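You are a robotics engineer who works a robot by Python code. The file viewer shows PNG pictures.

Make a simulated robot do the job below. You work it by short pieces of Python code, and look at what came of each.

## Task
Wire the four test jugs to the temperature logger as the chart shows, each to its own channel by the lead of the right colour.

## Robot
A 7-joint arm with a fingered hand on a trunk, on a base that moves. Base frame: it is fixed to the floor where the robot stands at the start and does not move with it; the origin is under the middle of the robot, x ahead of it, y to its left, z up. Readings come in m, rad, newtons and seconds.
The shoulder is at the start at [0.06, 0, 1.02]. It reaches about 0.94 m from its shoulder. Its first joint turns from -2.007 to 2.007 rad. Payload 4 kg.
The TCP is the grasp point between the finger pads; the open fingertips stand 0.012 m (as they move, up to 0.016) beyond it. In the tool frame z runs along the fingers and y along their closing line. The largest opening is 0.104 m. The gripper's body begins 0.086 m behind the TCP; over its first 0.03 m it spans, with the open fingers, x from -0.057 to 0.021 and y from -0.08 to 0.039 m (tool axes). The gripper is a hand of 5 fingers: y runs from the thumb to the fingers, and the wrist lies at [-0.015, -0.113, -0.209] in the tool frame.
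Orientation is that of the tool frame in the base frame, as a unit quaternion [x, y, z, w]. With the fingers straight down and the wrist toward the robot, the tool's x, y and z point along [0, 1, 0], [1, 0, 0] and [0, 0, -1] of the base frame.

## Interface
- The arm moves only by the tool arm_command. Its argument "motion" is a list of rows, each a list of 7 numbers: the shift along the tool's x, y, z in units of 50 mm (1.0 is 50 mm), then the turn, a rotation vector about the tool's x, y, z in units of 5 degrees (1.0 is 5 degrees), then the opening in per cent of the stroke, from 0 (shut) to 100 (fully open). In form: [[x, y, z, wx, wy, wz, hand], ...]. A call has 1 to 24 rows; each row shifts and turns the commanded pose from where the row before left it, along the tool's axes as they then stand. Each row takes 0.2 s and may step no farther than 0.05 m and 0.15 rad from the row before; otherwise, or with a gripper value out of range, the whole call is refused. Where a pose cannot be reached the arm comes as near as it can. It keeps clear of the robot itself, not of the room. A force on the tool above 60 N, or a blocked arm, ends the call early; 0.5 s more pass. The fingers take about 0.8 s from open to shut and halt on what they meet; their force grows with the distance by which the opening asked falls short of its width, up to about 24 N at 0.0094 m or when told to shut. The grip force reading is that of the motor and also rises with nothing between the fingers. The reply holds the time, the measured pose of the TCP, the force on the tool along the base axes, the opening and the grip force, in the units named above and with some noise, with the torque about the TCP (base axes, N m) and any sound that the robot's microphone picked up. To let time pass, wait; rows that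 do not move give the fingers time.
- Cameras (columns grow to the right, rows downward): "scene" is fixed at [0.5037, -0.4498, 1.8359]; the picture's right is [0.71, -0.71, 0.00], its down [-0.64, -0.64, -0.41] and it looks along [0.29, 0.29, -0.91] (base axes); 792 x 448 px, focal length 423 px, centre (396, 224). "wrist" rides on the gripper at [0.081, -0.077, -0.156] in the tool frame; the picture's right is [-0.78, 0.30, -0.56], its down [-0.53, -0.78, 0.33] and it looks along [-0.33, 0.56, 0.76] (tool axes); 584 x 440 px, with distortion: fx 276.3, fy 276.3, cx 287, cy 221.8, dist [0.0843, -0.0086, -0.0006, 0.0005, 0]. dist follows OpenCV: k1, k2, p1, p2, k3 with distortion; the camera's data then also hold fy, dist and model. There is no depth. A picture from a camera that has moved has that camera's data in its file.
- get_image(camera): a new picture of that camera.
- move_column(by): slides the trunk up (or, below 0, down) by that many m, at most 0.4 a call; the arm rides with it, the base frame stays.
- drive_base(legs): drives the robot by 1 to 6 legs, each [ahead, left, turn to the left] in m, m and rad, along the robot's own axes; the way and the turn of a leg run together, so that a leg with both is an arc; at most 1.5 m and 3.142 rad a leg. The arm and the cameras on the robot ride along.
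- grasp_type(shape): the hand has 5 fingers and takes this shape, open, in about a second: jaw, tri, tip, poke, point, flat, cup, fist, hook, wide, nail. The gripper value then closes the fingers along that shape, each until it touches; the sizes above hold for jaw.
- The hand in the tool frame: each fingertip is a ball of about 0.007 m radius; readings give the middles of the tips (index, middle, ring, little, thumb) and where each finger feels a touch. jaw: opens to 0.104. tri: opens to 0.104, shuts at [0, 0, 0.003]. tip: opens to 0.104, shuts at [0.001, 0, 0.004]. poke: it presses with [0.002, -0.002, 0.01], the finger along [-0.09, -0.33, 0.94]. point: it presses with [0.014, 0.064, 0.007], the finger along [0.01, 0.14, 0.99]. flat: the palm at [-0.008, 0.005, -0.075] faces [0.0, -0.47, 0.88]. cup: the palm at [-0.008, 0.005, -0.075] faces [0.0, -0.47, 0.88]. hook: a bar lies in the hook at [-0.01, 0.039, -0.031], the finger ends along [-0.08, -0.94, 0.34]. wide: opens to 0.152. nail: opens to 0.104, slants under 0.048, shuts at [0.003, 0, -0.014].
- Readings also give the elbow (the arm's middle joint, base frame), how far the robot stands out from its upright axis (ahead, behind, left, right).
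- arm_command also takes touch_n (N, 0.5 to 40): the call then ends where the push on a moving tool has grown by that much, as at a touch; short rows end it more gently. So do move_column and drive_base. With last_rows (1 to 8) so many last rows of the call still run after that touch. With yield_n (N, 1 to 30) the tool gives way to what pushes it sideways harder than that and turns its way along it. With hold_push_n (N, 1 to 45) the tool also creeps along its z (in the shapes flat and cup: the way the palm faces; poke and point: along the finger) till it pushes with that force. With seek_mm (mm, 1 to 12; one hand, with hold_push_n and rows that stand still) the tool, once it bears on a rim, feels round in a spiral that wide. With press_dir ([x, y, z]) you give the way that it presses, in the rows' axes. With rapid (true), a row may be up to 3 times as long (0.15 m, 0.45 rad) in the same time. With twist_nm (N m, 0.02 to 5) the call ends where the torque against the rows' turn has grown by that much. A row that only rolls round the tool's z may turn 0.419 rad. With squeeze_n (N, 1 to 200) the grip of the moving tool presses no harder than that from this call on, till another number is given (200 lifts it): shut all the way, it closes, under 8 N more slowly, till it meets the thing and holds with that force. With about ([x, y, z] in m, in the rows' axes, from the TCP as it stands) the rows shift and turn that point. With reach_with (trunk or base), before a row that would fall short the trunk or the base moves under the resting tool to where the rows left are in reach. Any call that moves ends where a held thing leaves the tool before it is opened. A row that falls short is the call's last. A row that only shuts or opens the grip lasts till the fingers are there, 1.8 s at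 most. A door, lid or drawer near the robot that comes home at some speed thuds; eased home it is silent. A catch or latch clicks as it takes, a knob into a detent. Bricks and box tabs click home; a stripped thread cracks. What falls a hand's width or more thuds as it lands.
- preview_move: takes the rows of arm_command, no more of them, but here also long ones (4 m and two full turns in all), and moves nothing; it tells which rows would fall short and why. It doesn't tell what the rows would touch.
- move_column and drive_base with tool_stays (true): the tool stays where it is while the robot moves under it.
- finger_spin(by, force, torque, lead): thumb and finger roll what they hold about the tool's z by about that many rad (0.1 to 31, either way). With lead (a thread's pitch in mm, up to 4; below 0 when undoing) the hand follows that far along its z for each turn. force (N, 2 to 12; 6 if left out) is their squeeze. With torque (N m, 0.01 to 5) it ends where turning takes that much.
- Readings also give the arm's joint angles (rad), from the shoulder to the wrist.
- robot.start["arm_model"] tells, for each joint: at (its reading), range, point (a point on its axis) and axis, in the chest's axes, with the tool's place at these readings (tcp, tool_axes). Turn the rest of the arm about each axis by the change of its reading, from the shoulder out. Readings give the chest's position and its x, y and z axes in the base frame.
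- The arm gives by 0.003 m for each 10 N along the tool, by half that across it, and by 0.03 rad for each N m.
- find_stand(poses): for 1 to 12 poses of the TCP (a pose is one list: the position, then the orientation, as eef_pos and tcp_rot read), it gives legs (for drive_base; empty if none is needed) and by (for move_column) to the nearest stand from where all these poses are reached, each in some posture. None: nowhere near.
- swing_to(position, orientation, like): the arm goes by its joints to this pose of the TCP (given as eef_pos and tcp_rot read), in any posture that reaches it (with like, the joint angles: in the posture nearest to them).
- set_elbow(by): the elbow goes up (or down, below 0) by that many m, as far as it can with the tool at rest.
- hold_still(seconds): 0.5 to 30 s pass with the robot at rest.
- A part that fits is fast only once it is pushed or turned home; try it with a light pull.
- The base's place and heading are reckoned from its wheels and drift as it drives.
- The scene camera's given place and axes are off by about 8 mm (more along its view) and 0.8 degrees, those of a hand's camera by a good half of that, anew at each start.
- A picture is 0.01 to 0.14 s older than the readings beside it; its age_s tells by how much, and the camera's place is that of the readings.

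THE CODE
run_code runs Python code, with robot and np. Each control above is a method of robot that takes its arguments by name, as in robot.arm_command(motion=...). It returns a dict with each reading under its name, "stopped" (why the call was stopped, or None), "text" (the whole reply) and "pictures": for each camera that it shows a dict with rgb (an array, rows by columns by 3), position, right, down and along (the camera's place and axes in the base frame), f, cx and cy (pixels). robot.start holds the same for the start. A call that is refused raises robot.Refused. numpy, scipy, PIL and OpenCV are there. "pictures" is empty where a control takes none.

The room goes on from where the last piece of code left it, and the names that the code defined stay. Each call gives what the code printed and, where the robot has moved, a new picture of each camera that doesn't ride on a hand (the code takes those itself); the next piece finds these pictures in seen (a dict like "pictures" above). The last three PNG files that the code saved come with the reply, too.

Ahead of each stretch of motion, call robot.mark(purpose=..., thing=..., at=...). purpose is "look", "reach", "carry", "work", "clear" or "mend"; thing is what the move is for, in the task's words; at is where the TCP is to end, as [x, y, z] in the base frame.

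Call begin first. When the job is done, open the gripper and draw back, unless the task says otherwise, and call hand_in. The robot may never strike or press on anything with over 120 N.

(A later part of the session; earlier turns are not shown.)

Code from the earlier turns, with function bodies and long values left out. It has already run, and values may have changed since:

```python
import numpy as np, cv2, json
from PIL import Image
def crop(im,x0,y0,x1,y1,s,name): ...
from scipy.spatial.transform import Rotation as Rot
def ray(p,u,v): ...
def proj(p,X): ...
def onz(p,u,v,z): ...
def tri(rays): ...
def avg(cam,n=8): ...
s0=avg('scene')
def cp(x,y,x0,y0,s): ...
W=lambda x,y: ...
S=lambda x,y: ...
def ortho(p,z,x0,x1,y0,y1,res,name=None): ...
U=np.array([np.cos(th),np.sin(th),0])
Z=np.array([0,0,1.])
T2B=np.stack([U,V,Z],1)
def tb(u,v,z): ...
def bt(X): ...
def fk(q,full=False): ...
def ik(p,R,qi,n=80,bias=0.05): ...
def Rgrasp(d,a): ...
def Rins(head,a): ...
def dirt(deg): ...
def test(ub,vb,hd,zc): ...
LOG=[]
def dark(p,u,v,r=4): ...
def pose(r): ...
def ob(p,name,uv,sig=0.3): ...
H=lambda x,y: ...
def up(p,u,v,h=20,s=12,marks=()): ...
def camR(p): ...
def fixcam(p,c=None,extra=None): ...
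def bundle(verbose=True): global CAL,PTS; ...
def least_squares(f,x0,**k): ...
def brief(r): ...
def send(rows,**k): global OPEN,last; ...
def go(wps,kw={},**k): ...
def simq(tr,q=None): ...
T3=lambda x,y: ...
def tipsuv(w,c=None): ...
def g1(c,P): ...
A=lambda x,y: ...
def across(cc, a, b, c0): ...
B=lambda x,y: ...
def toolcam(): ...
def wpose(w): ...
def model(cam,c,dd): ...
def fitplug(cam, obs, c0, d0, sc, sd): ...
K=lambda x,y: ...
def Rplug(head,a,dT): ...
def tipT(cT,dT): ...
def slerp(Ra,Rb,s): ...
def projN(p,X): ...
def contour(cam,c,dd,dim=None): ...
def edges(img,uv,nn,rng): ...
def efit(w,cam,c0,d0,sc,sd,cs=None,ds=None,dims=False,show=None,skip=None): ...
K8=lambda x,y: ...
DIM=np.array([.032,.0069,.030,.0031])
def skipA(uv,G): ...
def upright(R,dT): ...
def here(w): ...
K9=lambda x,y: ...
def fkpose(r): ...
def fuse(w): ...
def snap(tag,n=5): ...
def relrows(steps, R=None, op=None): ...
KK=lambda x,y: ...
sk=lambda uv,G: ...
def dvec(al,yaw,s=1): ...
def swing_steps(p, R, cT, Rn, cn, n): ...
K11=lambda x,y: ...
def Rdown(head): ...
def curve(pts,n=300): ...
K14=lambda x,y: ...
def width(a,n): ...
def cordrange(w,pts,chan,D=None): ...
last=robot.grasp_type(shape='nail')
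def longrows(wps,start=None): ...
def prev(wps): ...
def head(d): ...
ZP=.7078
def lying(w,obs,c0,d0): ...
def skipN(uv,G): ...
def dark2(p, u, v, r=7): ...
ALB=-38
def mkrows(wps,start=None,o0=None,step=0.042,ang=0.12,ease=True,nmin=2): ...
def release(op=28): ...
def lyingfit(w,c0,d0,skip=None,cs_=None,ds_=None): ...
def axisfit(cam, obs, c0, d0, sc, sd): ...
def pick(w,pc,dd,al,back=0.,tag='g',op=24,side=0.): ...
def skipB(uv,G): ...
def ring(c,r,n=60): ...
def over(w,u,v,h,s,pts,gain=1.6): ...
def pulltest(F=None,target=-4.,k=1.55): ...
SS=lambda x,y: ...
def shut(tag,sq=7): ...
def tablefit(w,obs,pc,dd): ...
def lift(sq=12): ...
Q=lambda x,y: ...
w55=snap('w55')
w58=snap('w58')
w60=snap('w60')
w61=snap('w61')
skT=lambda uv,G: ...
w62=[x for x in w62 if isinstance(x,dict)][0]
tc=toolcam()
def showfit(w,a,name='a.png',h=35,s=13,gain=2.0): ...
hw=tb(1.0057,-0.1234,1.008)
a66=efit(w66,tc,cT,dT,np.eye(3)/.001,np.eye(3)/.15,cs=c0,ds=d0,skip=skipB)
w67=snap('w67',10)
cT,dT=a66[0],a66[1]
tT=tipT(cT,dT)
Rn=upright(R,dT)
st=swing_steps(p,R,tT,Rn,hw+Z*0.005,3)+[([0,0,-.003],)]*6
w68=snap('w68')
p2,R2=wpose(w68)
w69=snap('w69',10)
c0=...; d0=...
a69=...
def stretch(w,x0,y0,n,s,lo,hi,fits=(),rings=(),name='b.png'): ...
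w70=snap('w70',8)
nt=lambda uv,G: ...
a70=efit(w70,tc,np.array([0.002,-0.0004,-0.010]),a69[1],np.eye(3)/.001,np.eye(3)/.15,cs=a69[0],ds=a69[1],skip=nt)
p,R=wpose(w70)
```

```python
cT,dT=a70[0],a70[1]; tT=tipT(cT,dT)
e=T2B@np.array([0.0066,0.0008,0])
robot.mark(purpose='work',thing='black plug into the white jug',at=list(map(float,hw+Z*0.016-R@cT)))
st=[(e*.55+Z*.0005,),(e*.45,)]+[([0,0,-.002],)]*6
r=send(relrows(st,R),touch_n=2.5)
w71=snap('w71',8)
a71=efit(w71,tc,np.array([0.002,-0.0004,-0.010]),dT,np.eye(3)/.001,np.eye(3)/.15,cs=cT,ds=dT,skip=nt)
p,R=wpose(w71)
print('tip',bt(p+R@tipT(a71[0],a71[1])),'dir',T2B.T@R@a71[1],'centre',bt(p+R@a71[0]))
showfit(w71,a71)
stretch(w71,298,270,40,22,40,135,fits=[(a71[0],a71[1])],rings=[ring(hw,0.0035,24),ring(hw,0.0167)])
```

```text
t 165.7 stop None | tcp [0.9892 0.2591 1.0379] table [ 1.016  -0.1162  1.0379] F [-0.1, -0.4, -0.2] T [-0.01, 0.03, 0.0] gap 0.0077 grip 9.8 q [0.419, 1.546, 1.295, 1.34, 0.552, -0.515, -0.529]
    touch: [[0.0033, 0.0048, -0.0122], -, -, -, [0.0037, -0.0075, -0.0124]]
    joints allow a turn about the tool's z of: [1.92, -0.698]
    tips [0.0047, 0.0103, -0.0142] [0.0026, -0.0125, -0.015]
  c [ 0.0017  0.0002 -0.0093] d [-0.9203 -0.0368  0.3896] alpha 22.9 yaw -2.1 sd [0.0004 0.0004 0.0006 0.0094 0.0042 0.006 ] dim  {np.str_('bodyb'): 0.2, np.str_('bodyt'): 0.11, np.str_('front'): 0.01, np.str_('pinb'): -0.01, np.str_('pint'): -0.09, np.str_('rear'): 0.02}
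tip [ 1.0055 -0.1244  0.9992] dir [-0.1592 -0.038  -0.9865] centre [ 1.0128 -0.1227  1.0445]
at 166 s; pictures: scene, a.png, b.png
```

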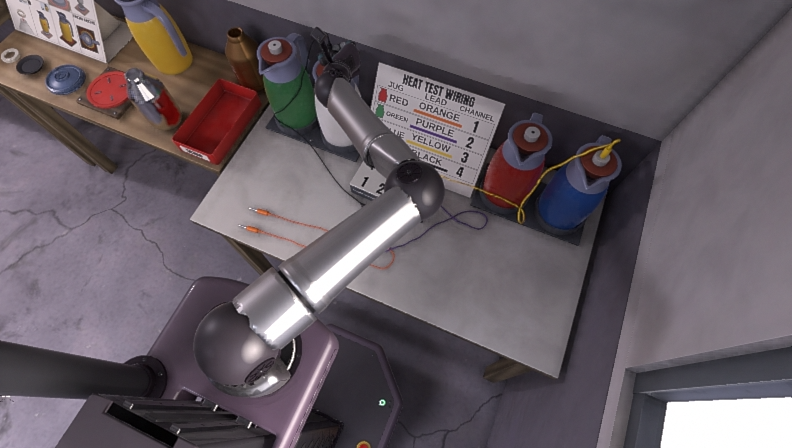

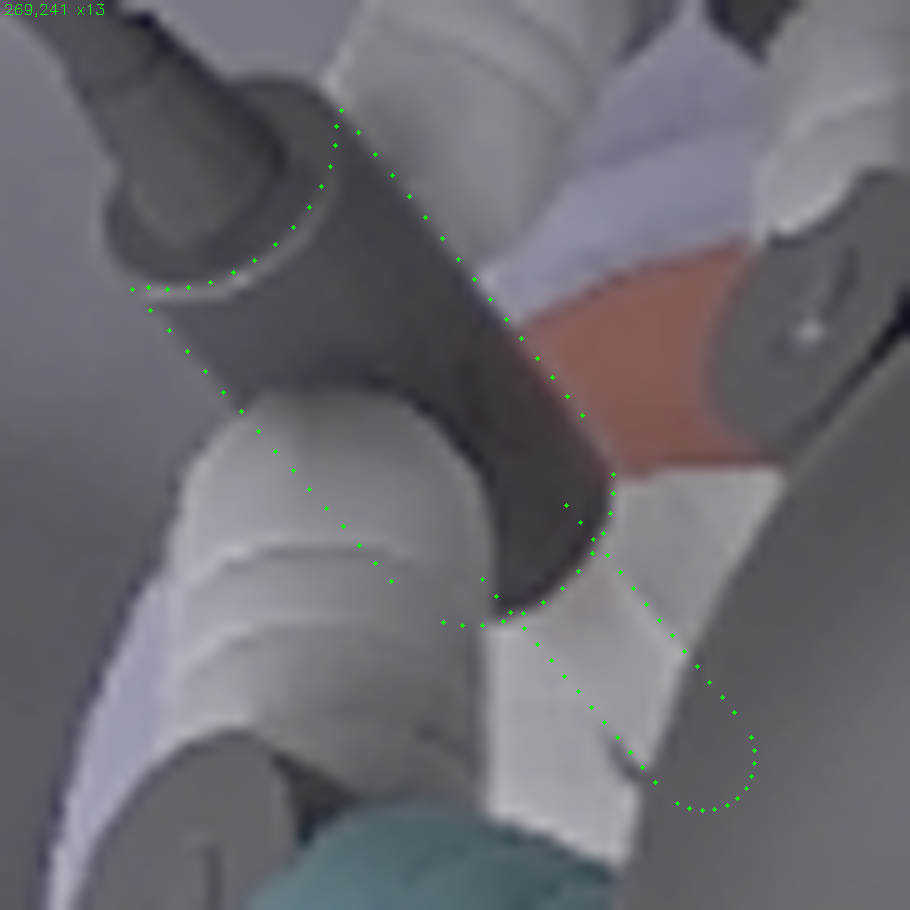

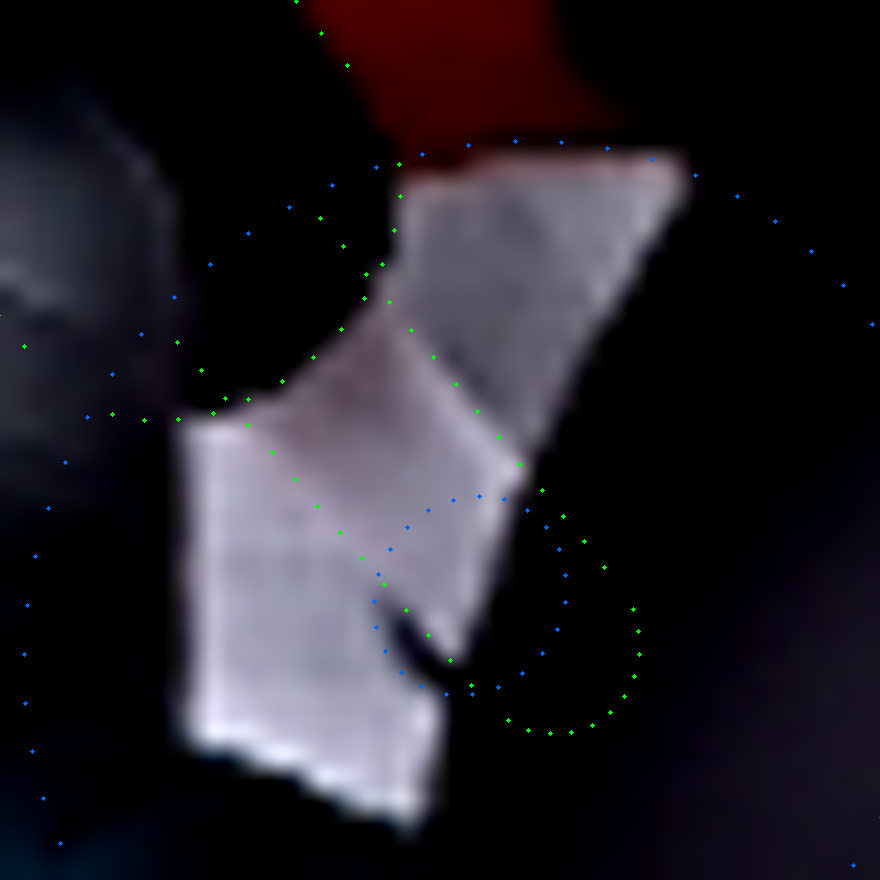

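```python
cT,dT=a71[0],a71[1]
dW=R@dT; hx=dirt(62); sx=np.cross(Z,hx)
ang=np.arctan2(dW@sx,-dW@Z); print(np.degrees(ang))
Rn=Rot.from_rotvec(-hx*ang*0.85).as_matrix()@R
print(T2B.T@Rn@dT)
cn=tb(1.0058,-0.1233,1.0445-0.004)
st=swing_steps(p,R,cT,Rn,cn,3)+[([0,0,-.003],)]*3
r=send(relrows(st,R),touch_n=7,squeeze_n=23)
w72=snap('w72',6)
a72=efit(w72,tc,np.array([0.002,-0.0004,-0.010]),dT,np.eye(3)/.001,np.eye(3)/.15,cs=cT,ds=dT,skip=lambda uv,G:skipB(uv,G)|np.array([g in('tip','pint','pinb') for g in G]))
p,R=wpose(w72)
print('tip',bt(p+R@tipT(a72[0],a72[1])),'dir',T2B.T@R@a72[1],'centre',bt(p+R@a72[0]))
showfit(w72,a72)
```

```text
7.089073978227769
[-0.0671 -0.0869 -0.9939]
t 167.3 stop None | tcp [0.9846 0.2554 1.0273] table [ 1.0103 -0.1179  1.0273] F [-0.8, 1.2, 3.1] T [-0.06, 0.03, -0.01] gap 0.0071 grip 22.8 q [0.436, 1.625, 1.325, 1.381, 0.309, -0.581, -0.466]
    touch: [[0.002, 0.0044, -0.0106], -, -, -, [0.0021, -0.0073, -0.0111]]
    joints allow a turn about the tool's z of: [2.269, -0.698]
    tips [0.0047, 0.0103, -0.0142] [0.0038, -0.0129, -0.0146]
  c [ 0.0024 -0.0001 -0.0097] d [-0.8756 -0.0336  0.4819] alpha 28.8 yaw -1.9 sd [0.0004 0.0004 0.0006 0.0092 0.0046 0.0077] dim  {np.str_('bodyb'): 0.03, np.str_('bodyt'): 0.03, np.str_('front'): -0.02, np.str_('rear'): 0.05}
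tip [ 1.0051 -0.1231  0.9886] dir [-0.0121  0.0007 -0.9999] centre [ 1.0057 -0.1232  1.0346]
at 167 s; pictures: scene, a.png
```

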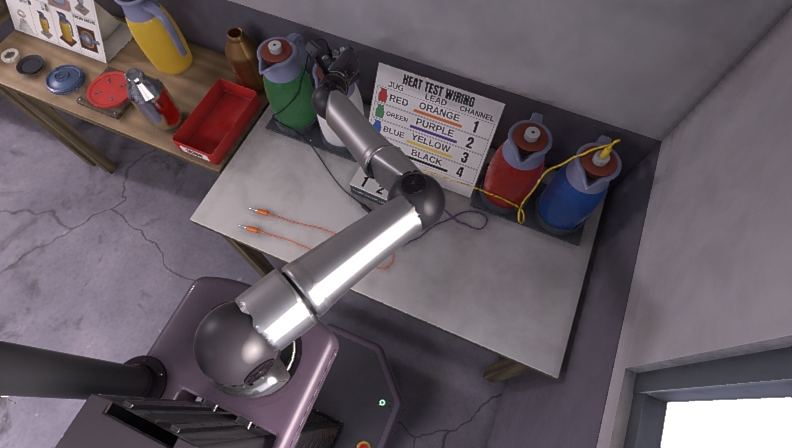

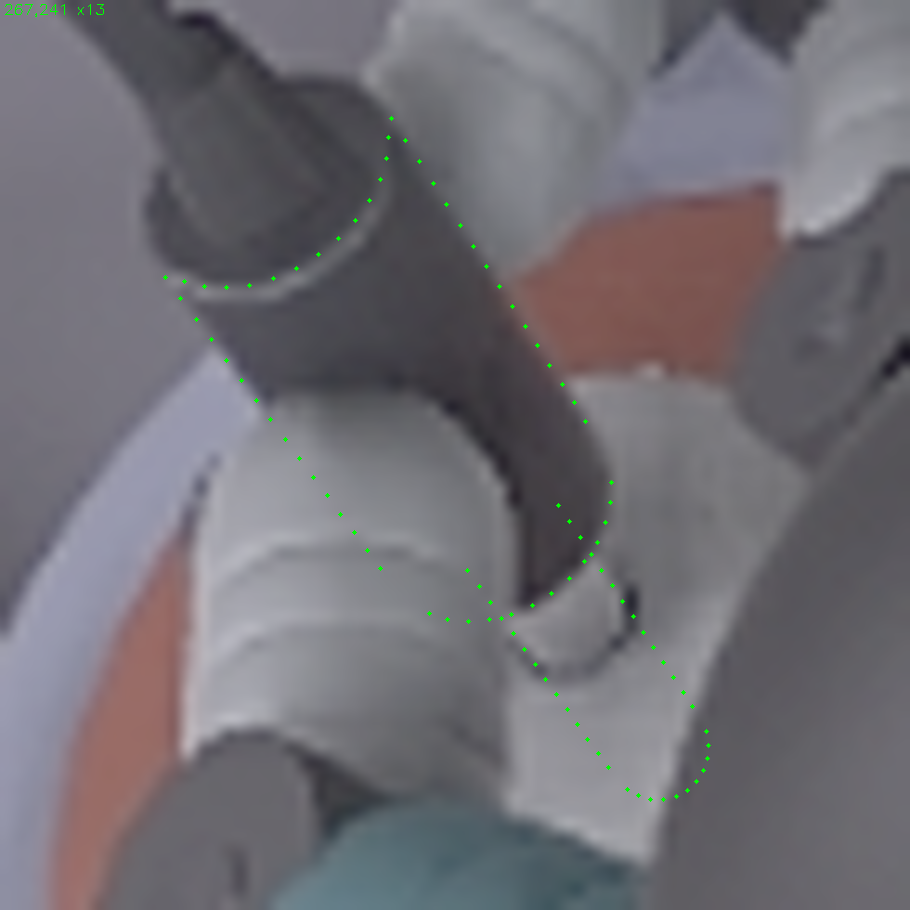

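```python
st=[([0,0,-.003],)]*4+[([0,0,-.002],)]*3+[([0,0,0],)]*2
r=send(relrows(st),touch_n=22,squeeze_n=17)
w73=snap('w73',4)
crop(w73['rgb'],255,225,345,315,10,'a.png')
```

```text
t 169.2 stop None | tcp [0.984  0.2565 1.0138] table [ 1.0102 -0.1167  1.0138] F [1.6, 0.8, 11.7] T [-0.06, 0.01, 0.02] gap 0.0076 grip 17.3 q [0.431, 1.658, 1.321, 1.363, 0.264, -0.574, -0.449]
    mean force: [0.86, 0.1, 11.15]
    touch: [[0.002, 0.0052, -0.0117], -, -, -, [0.0043, -0.0085, -0.0119]]
    joints allow a turn about the tool's z of: [2.269, -0.524]
    heard: snap
    tips [0.0047, 0.0103, -0.0142] [0.0051, -0.0133, -0.0154]
at 169 s; pictures: scene, a.png
```

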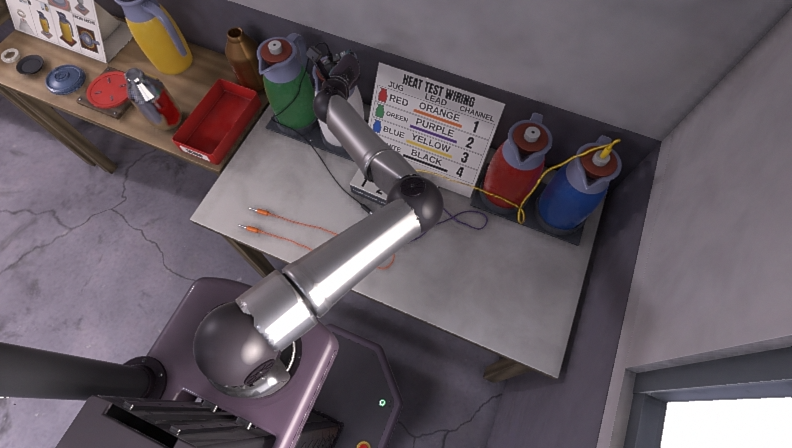

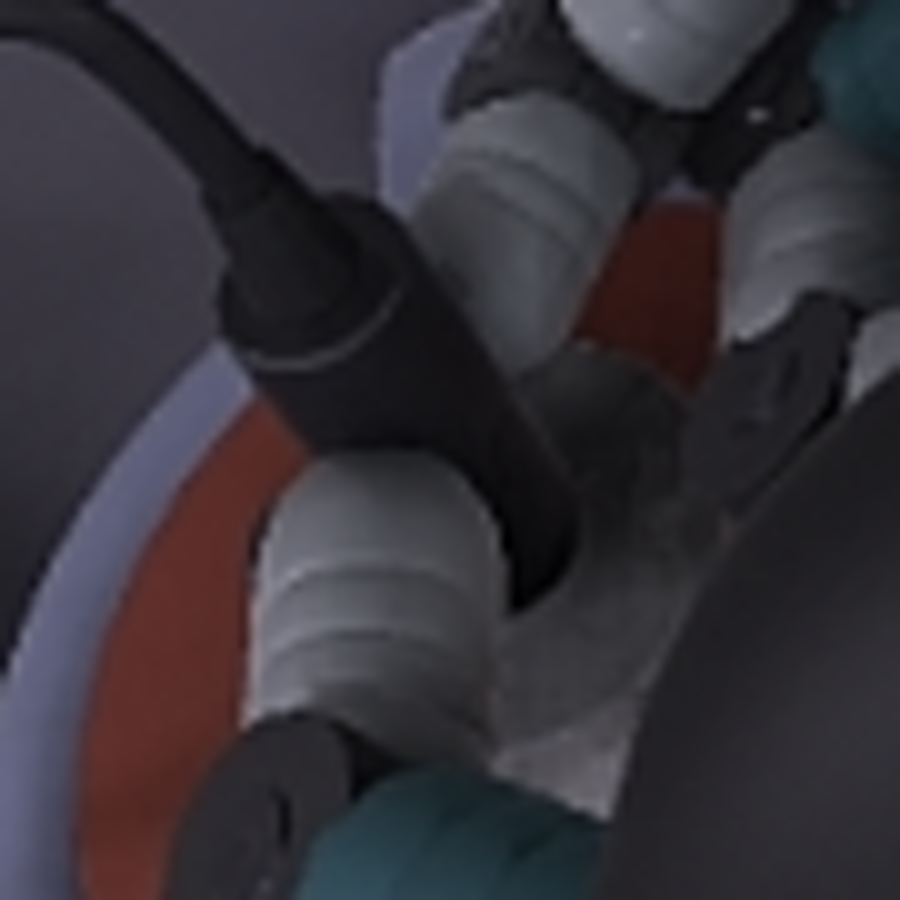

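```python
r=pulltest(F=11.2,target=-4.0,k=1.6)
w74=snap('w74',4)
crop(w74['rgb'],255,225,345,315,10,'a.png')
```

```text
t 170.4 stop None | tcp [0.982  0.2572 1.0178] table [ 1.0086 -0.1153  1.0178] F [1.8, 1.9, 1.6] T [0.05, 0.05, 0.0] gap 0.0069 grip 17.0 q [0.435, 1.649, 1.332, 1.374, 0.288, -0.579, -0.466]
    mean force: [1.7, 0.48, -1.24]
    touch: [[0.001, 0.0049, -0.0085], -, -, -, [-0.0016, -0.0084, -0.0095]]
    joints allow a turn about the tool's z of: [2.269, -0.524]
    tips [0.0037, 0.0101, -0.0131] [0.001, -0.0132, -0.0146]
at 170 s; pictures: scene, a.png
```

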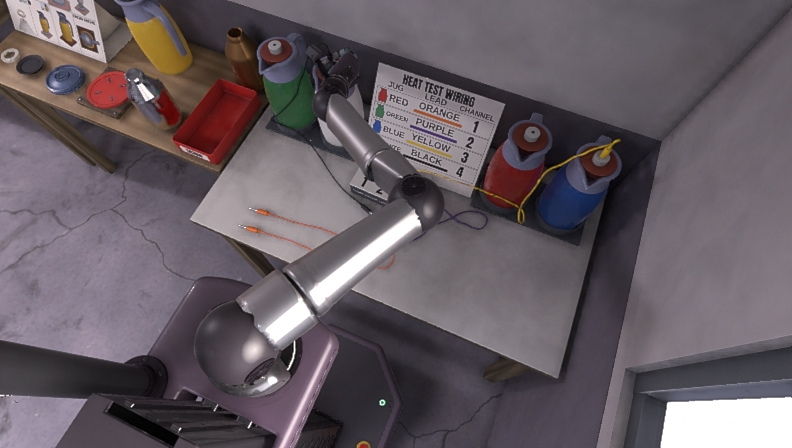

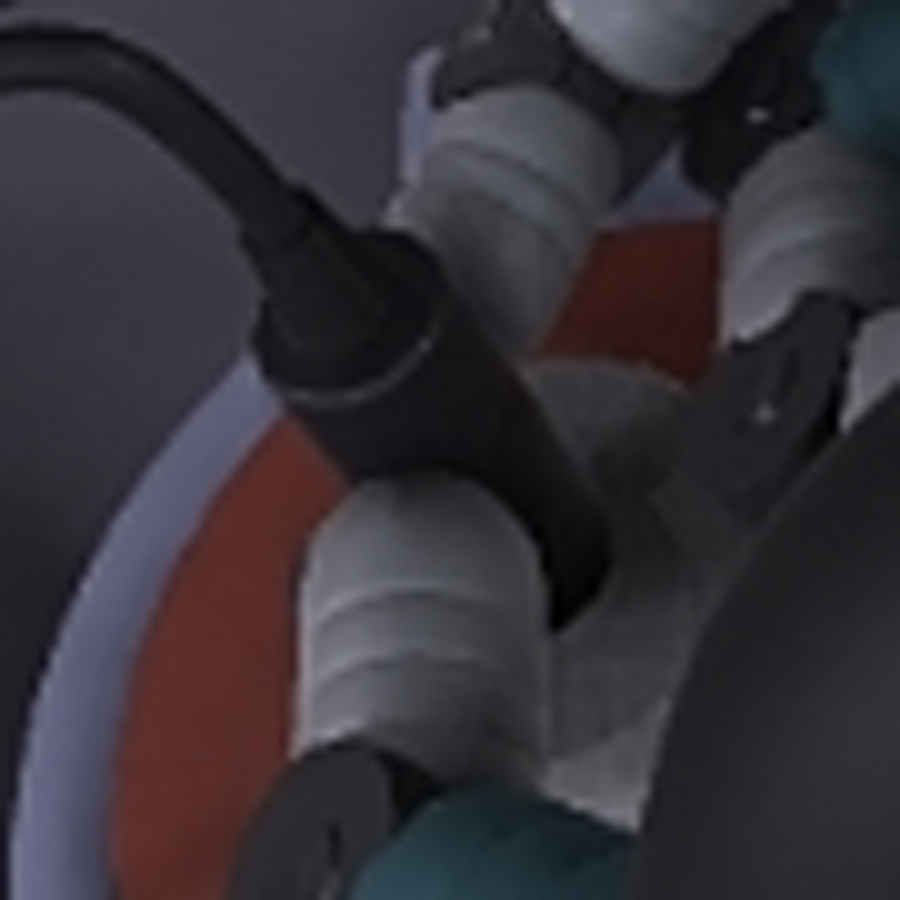

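```python
r=send(relrows([([0,0,.0022],),([0,0,0],),([0,0,0],),([0,0,0],)]))
w75=snap('w75',4)
crop(w75['rgb'],255,225,345,315,10,'a.png')
```

```text
t 171.3 stop None | tcp [0.9819 0.2569 1.0176] table [ 1.0084 -0.1156  1.0176] F [2.1, 1.2, -3.6] T [0.08, 0.02, 0.0] gap 0.0069 grip 17.0 q [0.436, 1.648, 1.33, 1.377, 0.288, -0.583, -0.466]
    mean force: [2.14, 1.12, -2.67]
    touch: [[0.0005, 0.0048, -0.0099], -, -, -, [-0.0006, -0.0071, -0.0114]]
    joints allow a turn about the tool's z of: [2.269, -0.524]
    tips [0.004, 0.0094, -0.0135] [0.001, -0.0132, -0.0146]
at 171 s; pictures: scene, a.png
```

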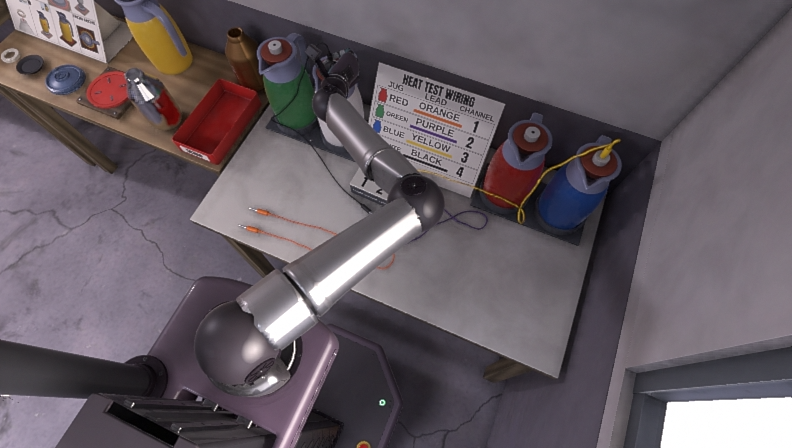

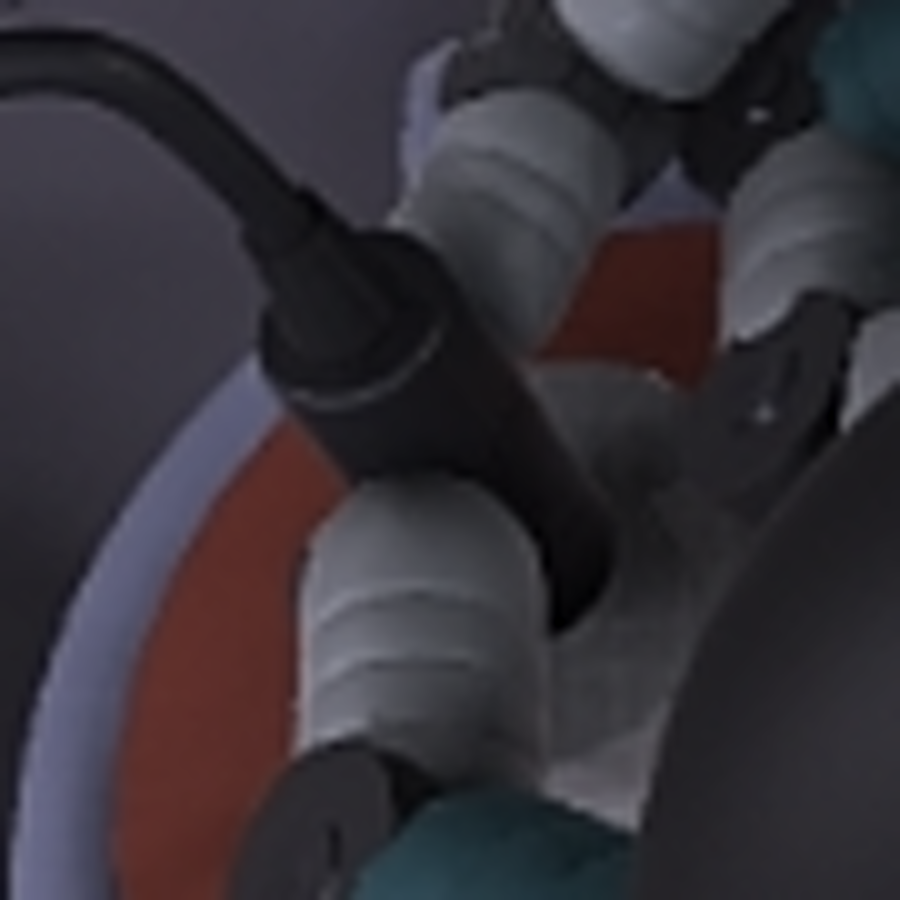

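```python
p,R=pose(last)
pe=p-dirt(55)*0.10+Z*0.035
robot.mark(purpose='clear',thing='black plug in the white jug',at=list(map(float,pe)))
release()
p,R=pose(last)
wps=[(p-dirt(62)*0.035+Z*0.018,R,28),(pe,R,26)]
if prev(wps):
    r=go(wps)
w76=snap('w76')
Image.fromarray(w76['rgb']).resize((1168,880),Image.LANCZOS).save('a.png')
s1=avg('scene',8)
crop(s1['rgb'],220,20,520,300,4,'b.png')
```

```text
t 173.6 stop None | tcp [0.982  0.2573 1.0176] table [ 1.0086 -0.1152  1.0176] F [0.0, 0.0, 0.5] T [-0.02, -0.02, 0.01] gap 0.0296 grip 0.1 q [0.433, 1.648, 1.328, 1.372, 0.29, -0.581, -0.466]
    mean force: [0.0, -0.63, -0.63]
    joints allow a turn about the tool's z of: [2.269, -0.524]
    tips [0.0016, 0.0219, -0.0141] [0.0017, -0.0221, -0.0153]
every row is in reach
t 174.9 stop None | tcp [0.9587 0.1607 1.0533] table [ 0.9519 -0.1969  1.0533] F [-0.3, 0.4, 0.3] T [0.01, 0.0, 0.0] gap 0.0283 grip 0.1 q [0.721, 1.56, 1.325, 1.688, 0.305, -0.597, -0.469]
    joints allow a turn about the tool's z of: [4.014, -0.698]
    tips [0.0018, 0.0206, -0.0134] [0.0014, -0.0211, -0.0152]
    rows 3 miss mm [0.6533 0.9134 0.7   ] deg 0.09
at 175 s; pictures: scene, a.png, b.png
```

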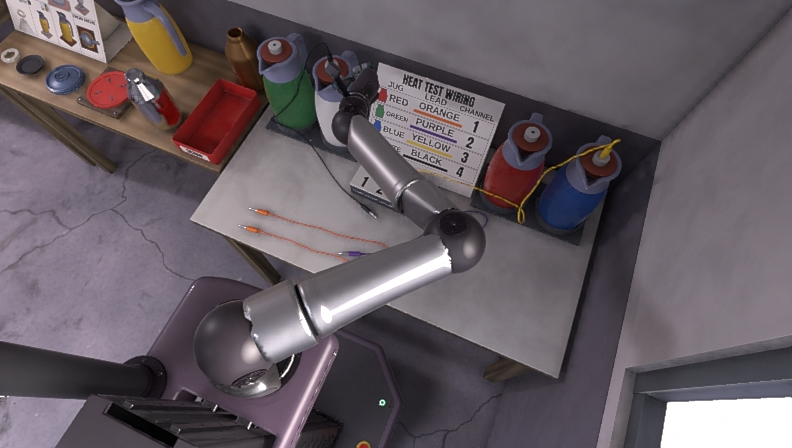

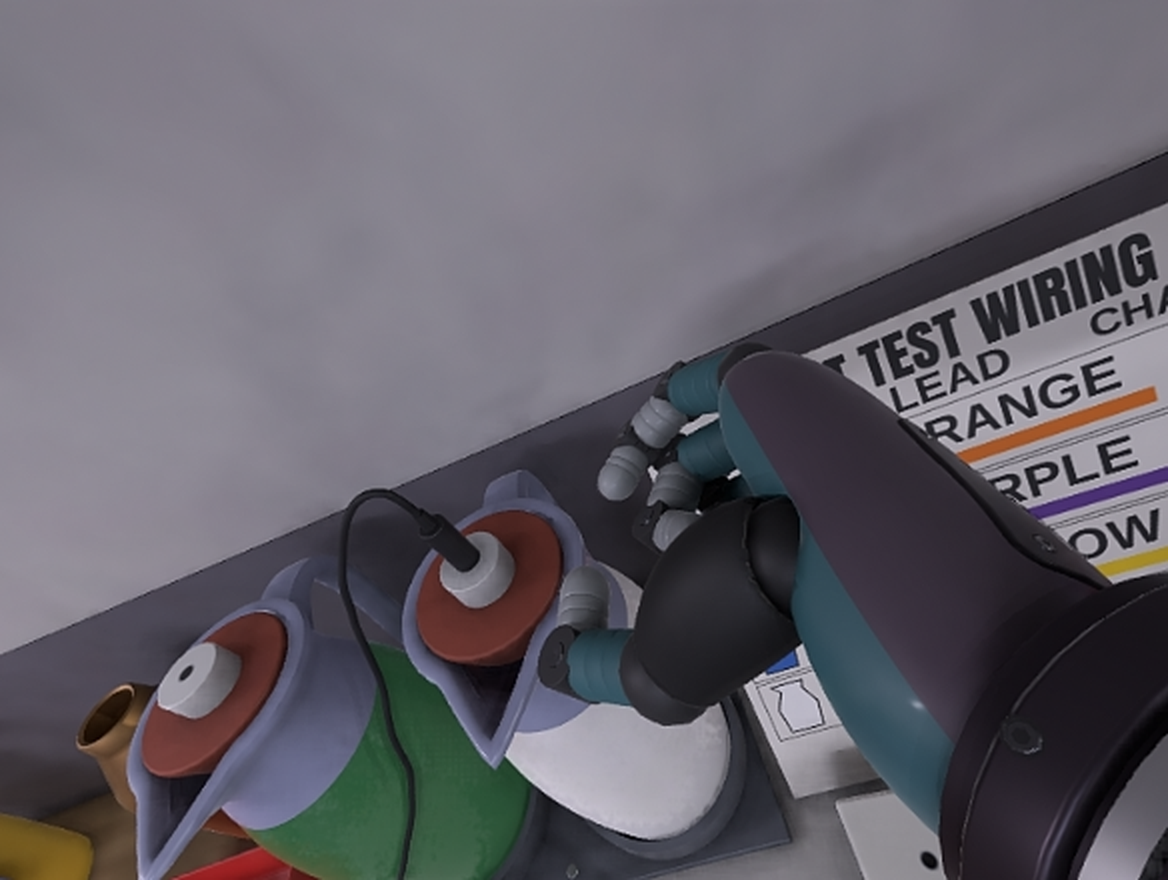

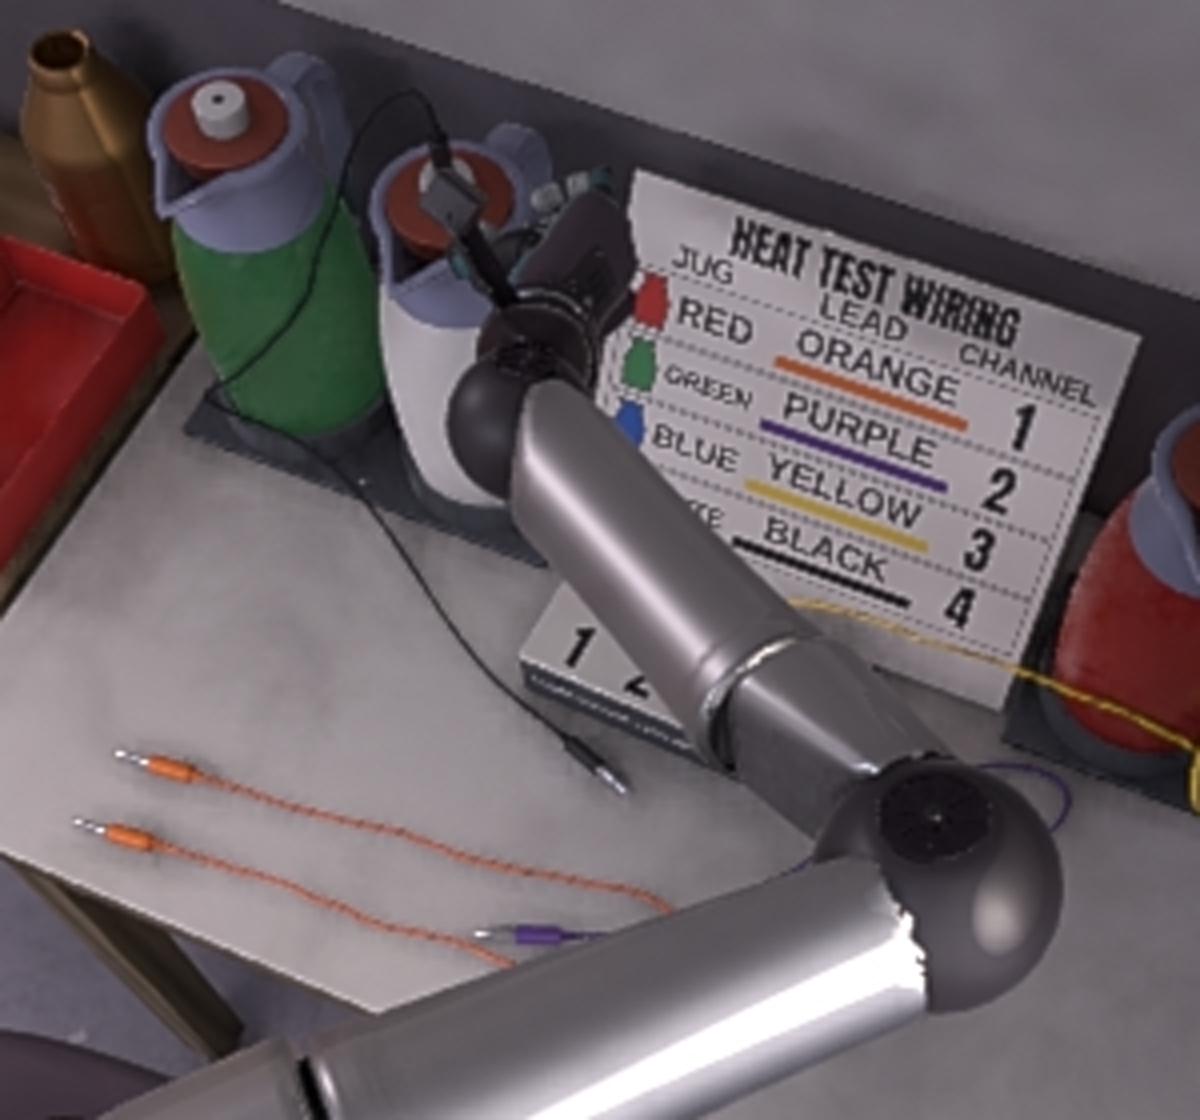

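```python
cs=fixcam(s0)
crop(s1['rgb'],350,190,390,230,22,'a.png')
for nm,q in dict(rear=(572,742),front=(598,767),tip=(628,793),cord=(520,700),cord2=(470,645),puF=(516,936),puR=(562,936),puT=(474,935),oaT=(114,753),oaF=(150,764),oaR=(195,775),obT=(73,821),obF=(108,833),obR=(153,843)).items():
    u_,v_=cp(q[0],q[1],220,20,4); print(nm,bt(onz(cs,u_,v_,ZP)).round(4))
```

```text
rear [ 0.7945 -0.2909  0.7078]
front [ 0.7834 -0.3176  0.7078]
tip [ 0.7729 -0.3469  0.7078]
cord [ 0.811  -0.2396  0.7078]
cord2 [ 0.8387 -0.1833  0.7078]
puF [ 0.6389 -0.3205  0.7078]
puR [ 0.6519 -0.3505  0.7078]
puT [ 0.6276 -0.2928  0.7078]
oaT [0.6498 0.0183 0.7078]
oaF [ 0.6526 -0.0111  0.7078]
oaR [ 0.6581 -0.0464  0.7078]
obT [0.59   0.0164 0.7078]
obF [ 0.5919 -0.0122  0.7078]
obR [ 0.5982 -0.0465  0.7078]
at 175 s; pictures: a.png
```

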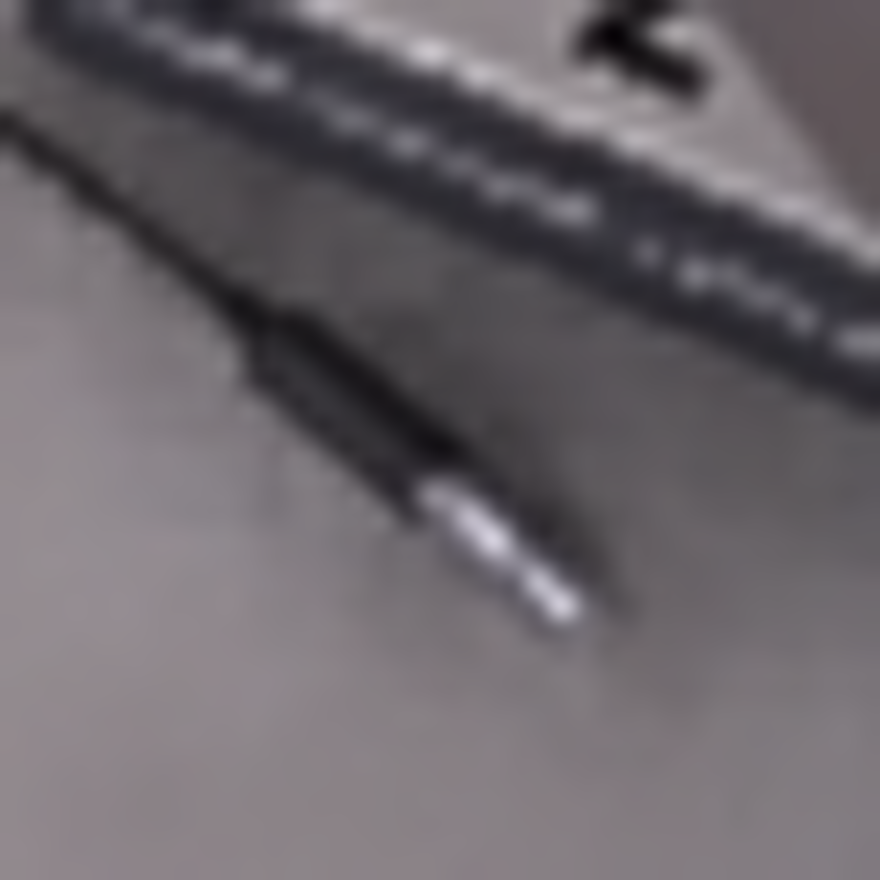

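```python
im=up(w62,335,215,50,9)
Image.fromarray(im).save('a.png')
print(last['fingertips'])
def onplane(u,v,X0,n):
    o,d=ray(tc,u,v); return o+d*((X0-o)@n)/(d@n)
X0=np.array([0.002,0.02,-0.0137])
for sl in (0.0,0.1,0.15):
    n=np.array([1,0,sl]);
    print(sl,[onplane(u,v,X0,n).round(4) for u,v in [(310,241),(317,222),(337,197),(372,183)]])
```

```text
[[0.0018, 0.0206, -0.0134], [-0.0075, -0.0035, -0.0473], [-0.0247, -0.0081, -0.0562], [-0.0362, -0.0083, -0.0615], [0.0014, -0.0211, -0.0152]]
0.0 [array([ 0.002 ,  0.0198, -0.0165]), array([ 0.002 ,  0.0364, -0.018 ]), array([ 0.002 ,  0.0526, -0.0343]), array([ 0.002 ,  0.0466, -0.0668])]
0.1 [array([ 0.0023,  0.0194, -0.0171]), array([ 0.0025,  0.0357, -0.0189]), array([ 0.0044,  0.0488, -0.0379]), array([ 0.008 ,  0.0375, -0.0734])]
0.15 [array([ 0.0026,  0.0191, -0.0175]), array([ 0.0029,  0.0352, -0.0194]), array([ 0.006 ,  0.0463, -0.0403]), array([ 0.0115,  0.0321, -0.0773])]
at 175 s; pictures: a.png
```

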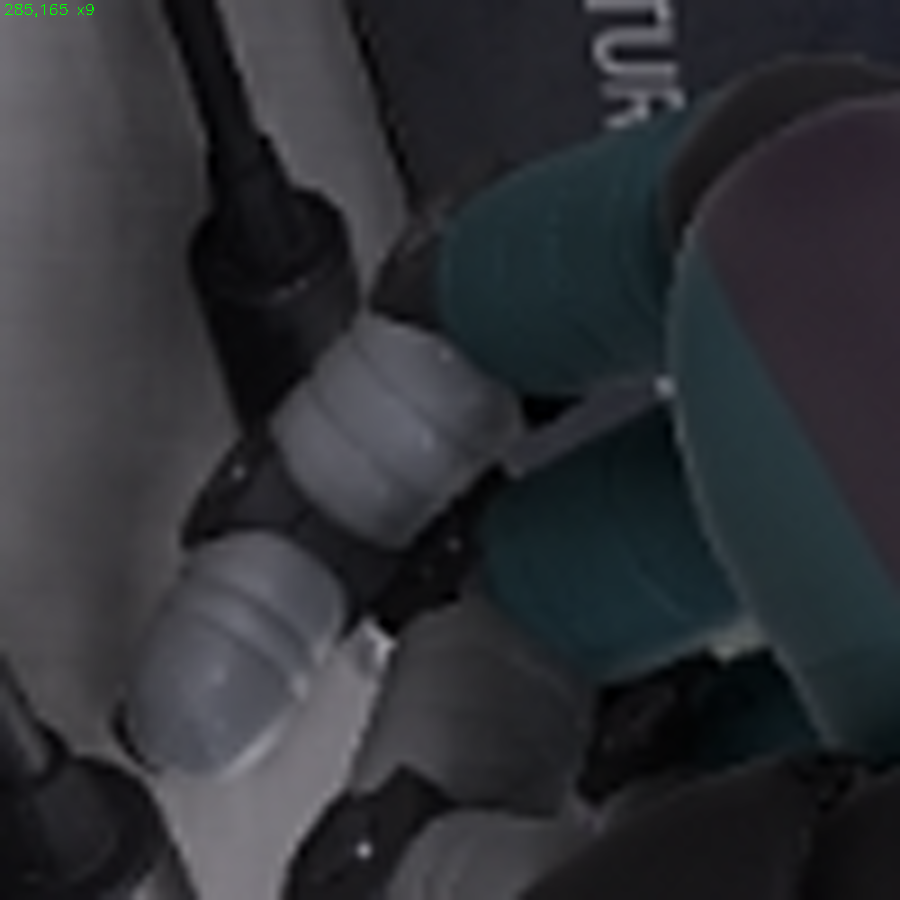

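```python
print(type(LOG),len(LOG),type(LOG[0]))
seen_=set()
for r_ in LOG:
    rr_=r_ if isinstance(r_,dict) else [x for x in r_ if isinstance(x,dict)][0]
    if 'fingertips' in rr_ and rr_.get('grip_force',9)<1:
        key=(rr_.get('shape'),round(rr_['finger_gap'],2))
        if key in seen_: continue
        seen_.add(key); print(rr_.get('shape'),rr_['finger_gap'],rr_['fingertips'])
```

```text
<class 'list'> 77 <class 'dict'>
at 175 s; pictures: none, as the robot has not moved
```

```python
print(LOG[0].keys()); print(LOG[40].keys())
for w_ in LOG:
    for k_,v_ in w_.items():
        if isinstance(v_,dict) and 'fingertips' in v_:
            key=(v_.get('shape'),round(v_['finger_gap'],2))
            if key in seen_ or v_['grip_force']>1: continue
            seen_.add(key); print(k_,v_.get('shape'),v_['finger_gap'],v_['fingertips'])
```

```text
dict_keys(['position', 'right', 'down', 'along', 'f', 'cx', 'cy', 'fy', 'dist', 'model', 'age_s', 'rgb', 'tag', 'kind'])
dict_keys(['position', 'right', 'down', 'along', 'f', 'cx', 'cy', 'fy', 'dist', 'model', 'age_s', 'rgb', 'tag', 'r', 'raw'])
r tip 0.1039 [[-0.0005, 0.0574, 0.0027], [-0.009, -0.0035, -0.0476], [-0.0245, -0.0069, -0.0547], [-0.0358, -0.0082, -0.0619], [0.0001, -0.0595, 0.0021]]
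r tip 0.0284 [[0.002, 0.0205, 0.0044], [-0.0093, -0.004, -0.0469], [-0.0245, -0.0069, -0.0547], [-0.0358, -0.0082, -0.0619], [0.0003, -0.0221, 0.0034]]
r tip 0.0247 [[-0.0004, 0.0203, 0.0043], [-0.0093, -0.004, -0.0469], [-0.0245, -0.0069, -0.0547], [-0.0358, -0.0082, -0.0619], [0.0005, -0.021, 0.0033]]
r tip 0.0453 [[0.0003, 0.0293, 0.0049], [-0.0077, -0.0029, -0.0475], [-0.0248, -0.0066, -0.0553], [-0.0358, -0.0091, -0.0621], [-0.0013, -0.0309, 0.0035]]
r nail 0.0972 [[-0.0004, 0.0552, 0.0024], [-0.0079, -0.0036, -0.0478], [-0.0252, -0.0059, -0.0575], [-0.0362, -0.0075, -0.0636], [-0.0005, -0.0573, 0.0015]]
r nail 0.0238 [[0.0016, 0.02, -0.0126], [-0.0093, -0.0051, -0.0472], [-0.025, -0.0078, -0.0551], [-0.0365, -0.008, -0.0617], [0.0013, -0.0199, -0.0149]]
r nail 0.0257 [[0.002, 0.02, -0.013], [-0.0079, -0.0032, -0.0478], [-0.0262, -0.0071, -0.0553], [-0.0378, -0.0077, -0.0623], [0.0023, -0.0196, -0.0152]]
r nail 0.0148 [[0.0036, 0.0127, -0.0139], [-0.0079, -0.0032, -0.0478], [-0.0262, -0.0071, -0.0553], [-0.0378, -0.0077, -0.0623], [0.0011, -0.0164, -0.0151]]
at 175 s; pictures: none, as the robot has not moved
```

```python
X,res=tri([ray(fixcam(w61),675/2,187/2),ray(fixcam(w58),652/2,137/2),ray(fixcam(w60),501/2,300/2),ray(fixcam(w55),444/2,70/2)])
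print('top corner',bt(X).round(4),np.round(res,4))
X,res=tri([ray(fixcam(w61),537/2,204/2),ray(fixcam(w58),447/2,83/2),ray(fixcam(w60),352/2,262/2),ray(fixcam(w55),238/2,5/2)])
print('bottom corner',bt(X).round(4),np.round(res,4))
for w_,q in ((w55,(95,870)),(w55,(250,490)),(w61,(700,355))):
    print(bt(onz(fixcam(w_),q[0]/2,q[1]/2,0.756)).round(4))
IT90=np.array([-0.0004,0.0535,0.0026])
Rg=Rgrasp(dirt(-97),ALB)
tipw=tb(0.8055,-0.301,0.712)
pg=tipw-Rg@IT90
p,R=pose(last)
wps=[(tb(0.83,-0.27,0.99),slerp(R,Rg,0.35),45),(tb(0.755,-0.295,0.85),slerp(R,Rg,0.8),75),(pg+Z*0.045-U*0.004,Rg,90)]
print(bt(pg),prev(wps+[(pg,Rg,90)]))
rows,tr=mkrows(wps); print(len(rows))
for t in tr: print(bt(t[0]).round(3),bt(t[0]+t[1]@IT90).round(3), bt(t[0]+t[1]@np.array([0.081,-0.077,-0.156])).round(3))
```

```text
top corner [ 0.8229 -0.2378  0.7539] [0.0004 0.0007 0.0007 0.0001]
bottom corner [ 0.8228 -0.2383  0.7049] [0.0004 0.0004 0.0006 0.0001]
[ 0.8099 -0.4036  0.756 ]
[ 0.8066 -0.3411  0.756 ]
[ 0.8068 -0.3045  0.756 ]
every row is in reach
[ 0.7526 -0.2926  0.7138] True
15
[ 0.938 -0.206  1.049] [ 0.986 -0.229  1.049] [ 0.825 -0.247  1.199]
[ 0.912 -0.222  1.04 ] [ 0.961 -0.244  1.04 ] [ 0.805 -0.249  1.197]
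[ 0.884 -0.24   1.027] [ 0.934 -0.261  1.028] [ 0.784 -0.249  1.19 ]
[ 0.859 -0.255  1.013] [ 0.909 -0.275  1.015] [ 0.765 -0.246  1.18 ]
[ 0.838 -0.266  0.998] [ 0.888 -0.285  1.   ] [ 0.75  -0.239  1.166]
[ 0.821 -0.274  0.981] [ 0.872 -0.291  0.983] [ 0.739 -0.228  1.148]
[ 0.805 -0.28   0.962] [ 0.856 -0.297  0.964] [ 0.728 -0.216  1.125]
[ 0.79  -0.286  0.94 ] [ 0.841 -0.301  0.943] [ 0.718 -0.204  1.098]
[ 0.776 -0.291  0.917] [ 0.828 -0.305  0.919] [ 0.709 -0.191  1.067]
[ 0.765 -0.294  0.892] [ 0.817 -0.307  0.894] [ 0.702 -0.178  1.031]
[ 0.758 -0.295  0.866] [ 0.81  -0.307  0.867] [ 0.697 -0.164  0.992]
[ 0.754 -0.294  0.838] [ 0.806 -0.305  0.838] [ 0.695 -0.15   0.95 ]
[ 0.751 -0.293  0.805] [ 0.803 -0.303  0.805] [ 0.693 -0.137  0.901]
[ 0.749 -0.293  0.775] [ 0.802 -0.301  0.774] [ 0.692 -0.128  0.857]
[ 0.749 -0.293  0.759] [ 0.802 -0.301  0.757] [ 0.692 -0.125  0.832]
at 175 s; pictures: scene
```

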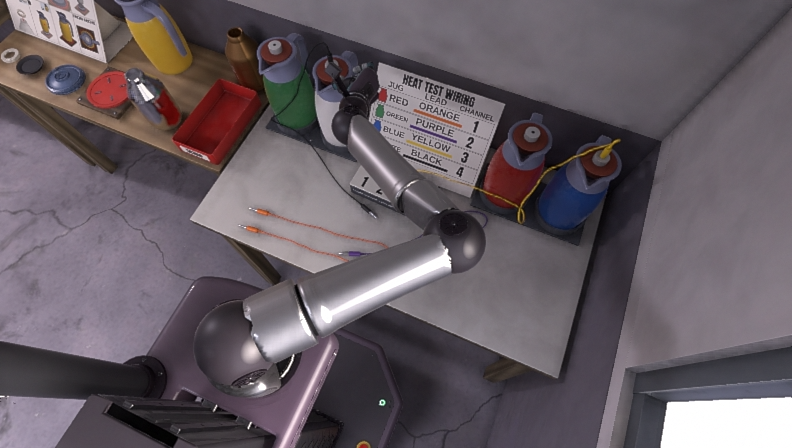

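```python
robot.mark(purpose='reach',thing='other plug of the black lead',at=list(map(float,pg)))
r=go(wps)
w77=snap('w77')
Image.fromarray(w77['rgb']).resize((1168,880),Image.LANCZOS).save('a.png')
p,R=wpose(w77)
for i in (0,4): print(bt(p+R@np.array(last['fingertips'][i])))
```

```text
t 178.5 stop None | tcp [ 0.8013 -0.002   0.7582] table [ 0.7463 -0.2916  0.7582] F [0.0, -0.2, 0.1] T [0.02, -0.03, -0.01] gap 0.0943 grip 0.1 q [-0.028, 1.538, 0.567, 1.597, 1.035, -1.349, -1.288]
    joints allow a turn about the tool's z of: [5.236, -1.222]
    tips [-0.0001, 0.0537, 0.0041] [-0.0004, -0.0556, 0.0028]
    rows 15 miss mm [-2.4712  0.0539 -0.6026] deg 0.25
[ 0.7992 -0.3024  0.7557]
[ 0.6908 -0.2883  0.7573]
at 178 s; pictures: scene, a.png
```

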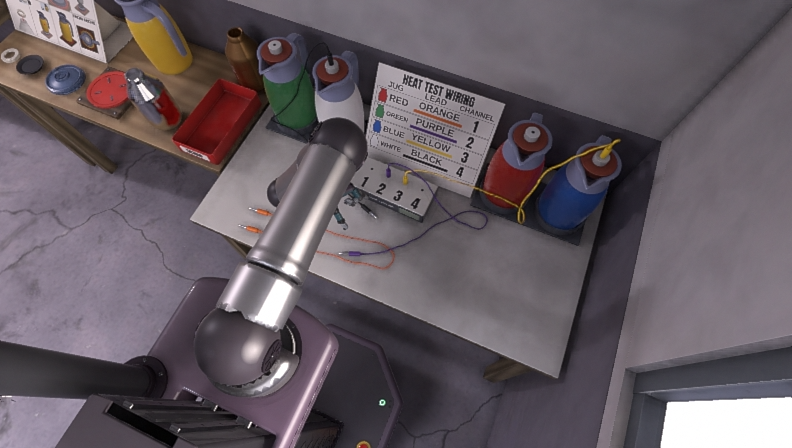

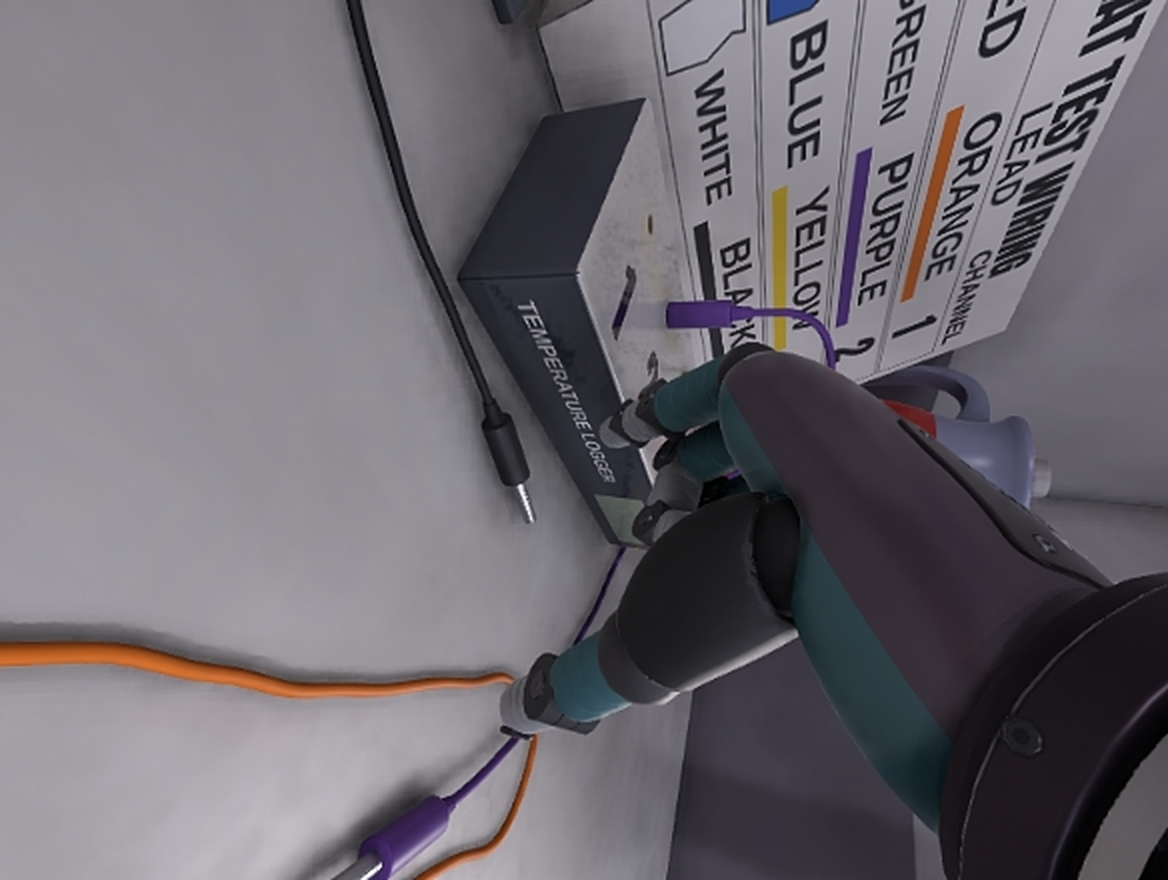

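```python
wc=fixcam(w77)
r0=onz(wc,498/2,428/2,ZP); f0=onz(wc,514/2,474/2,ZP); t0=onz(wc,530/2,518/2,ZP)
print(bt(r0),bt(f0),bt(t0))
d_=(t0-r0)/np.linalg.norm(t0-r0)
aF=lyingfit(w77,r0+d_*0.016,d_)
p,R=wpose(w77)
showfit(w77,(R.T@(aF[0]-p),R.T@aF[1]))
Image.fromarray(up(w77,335,205,45,10)).save('b.png')
X0=np.array([0.0,0.0537,0.003])
n=np.array([1,0,0.13])
for u,v in [(307,217),(316,211),(328,203),(372,183)]:
    q=onplane(u,v,X0,n); print(q.round(4),bt(p+R@q).round(4))
```

```text
[ 0.7908 -0.2923  0.7078] [ 0.7819 -0.3172  0.7078] [ 0.7726 -0.3449  0.7078]
  c [0.844  0.0015 0.7073] d [ 0.0279 -0.9996 -0.0012] alpha -2.4 yaw -88.4 sd [0.0004 0.0004 0.0003 0.0038 0.01   0.0028] dim  {np.str_('bodyb'): 0.1, np.str_('bodyt'): 0.1, np.str_('front'): 0.1, np.str_('pinb'): -0.03, np.str_('pint'): -0.0, np.str_('rear'): 0.03, np.str_('tip'): -0.09}
  at [ 0.7874 -0.3039  0.7073] head -109.6001074823439
[-0.      0.052   0.0031] [ 0.7976 -0.3016  0.7564]
[ 0.0019  0.0503 -0.0114] [ 0.7973 -0.291   0.7667]
[ 0.0041  0.0483 -0.0284] [ 0.7968 -0.2787  0.7787]
[ 0.0103  0.034  -0.0759] [ 0.787  -0.243   0.8124]
at 178 s; pictures: a.png, b.png
```

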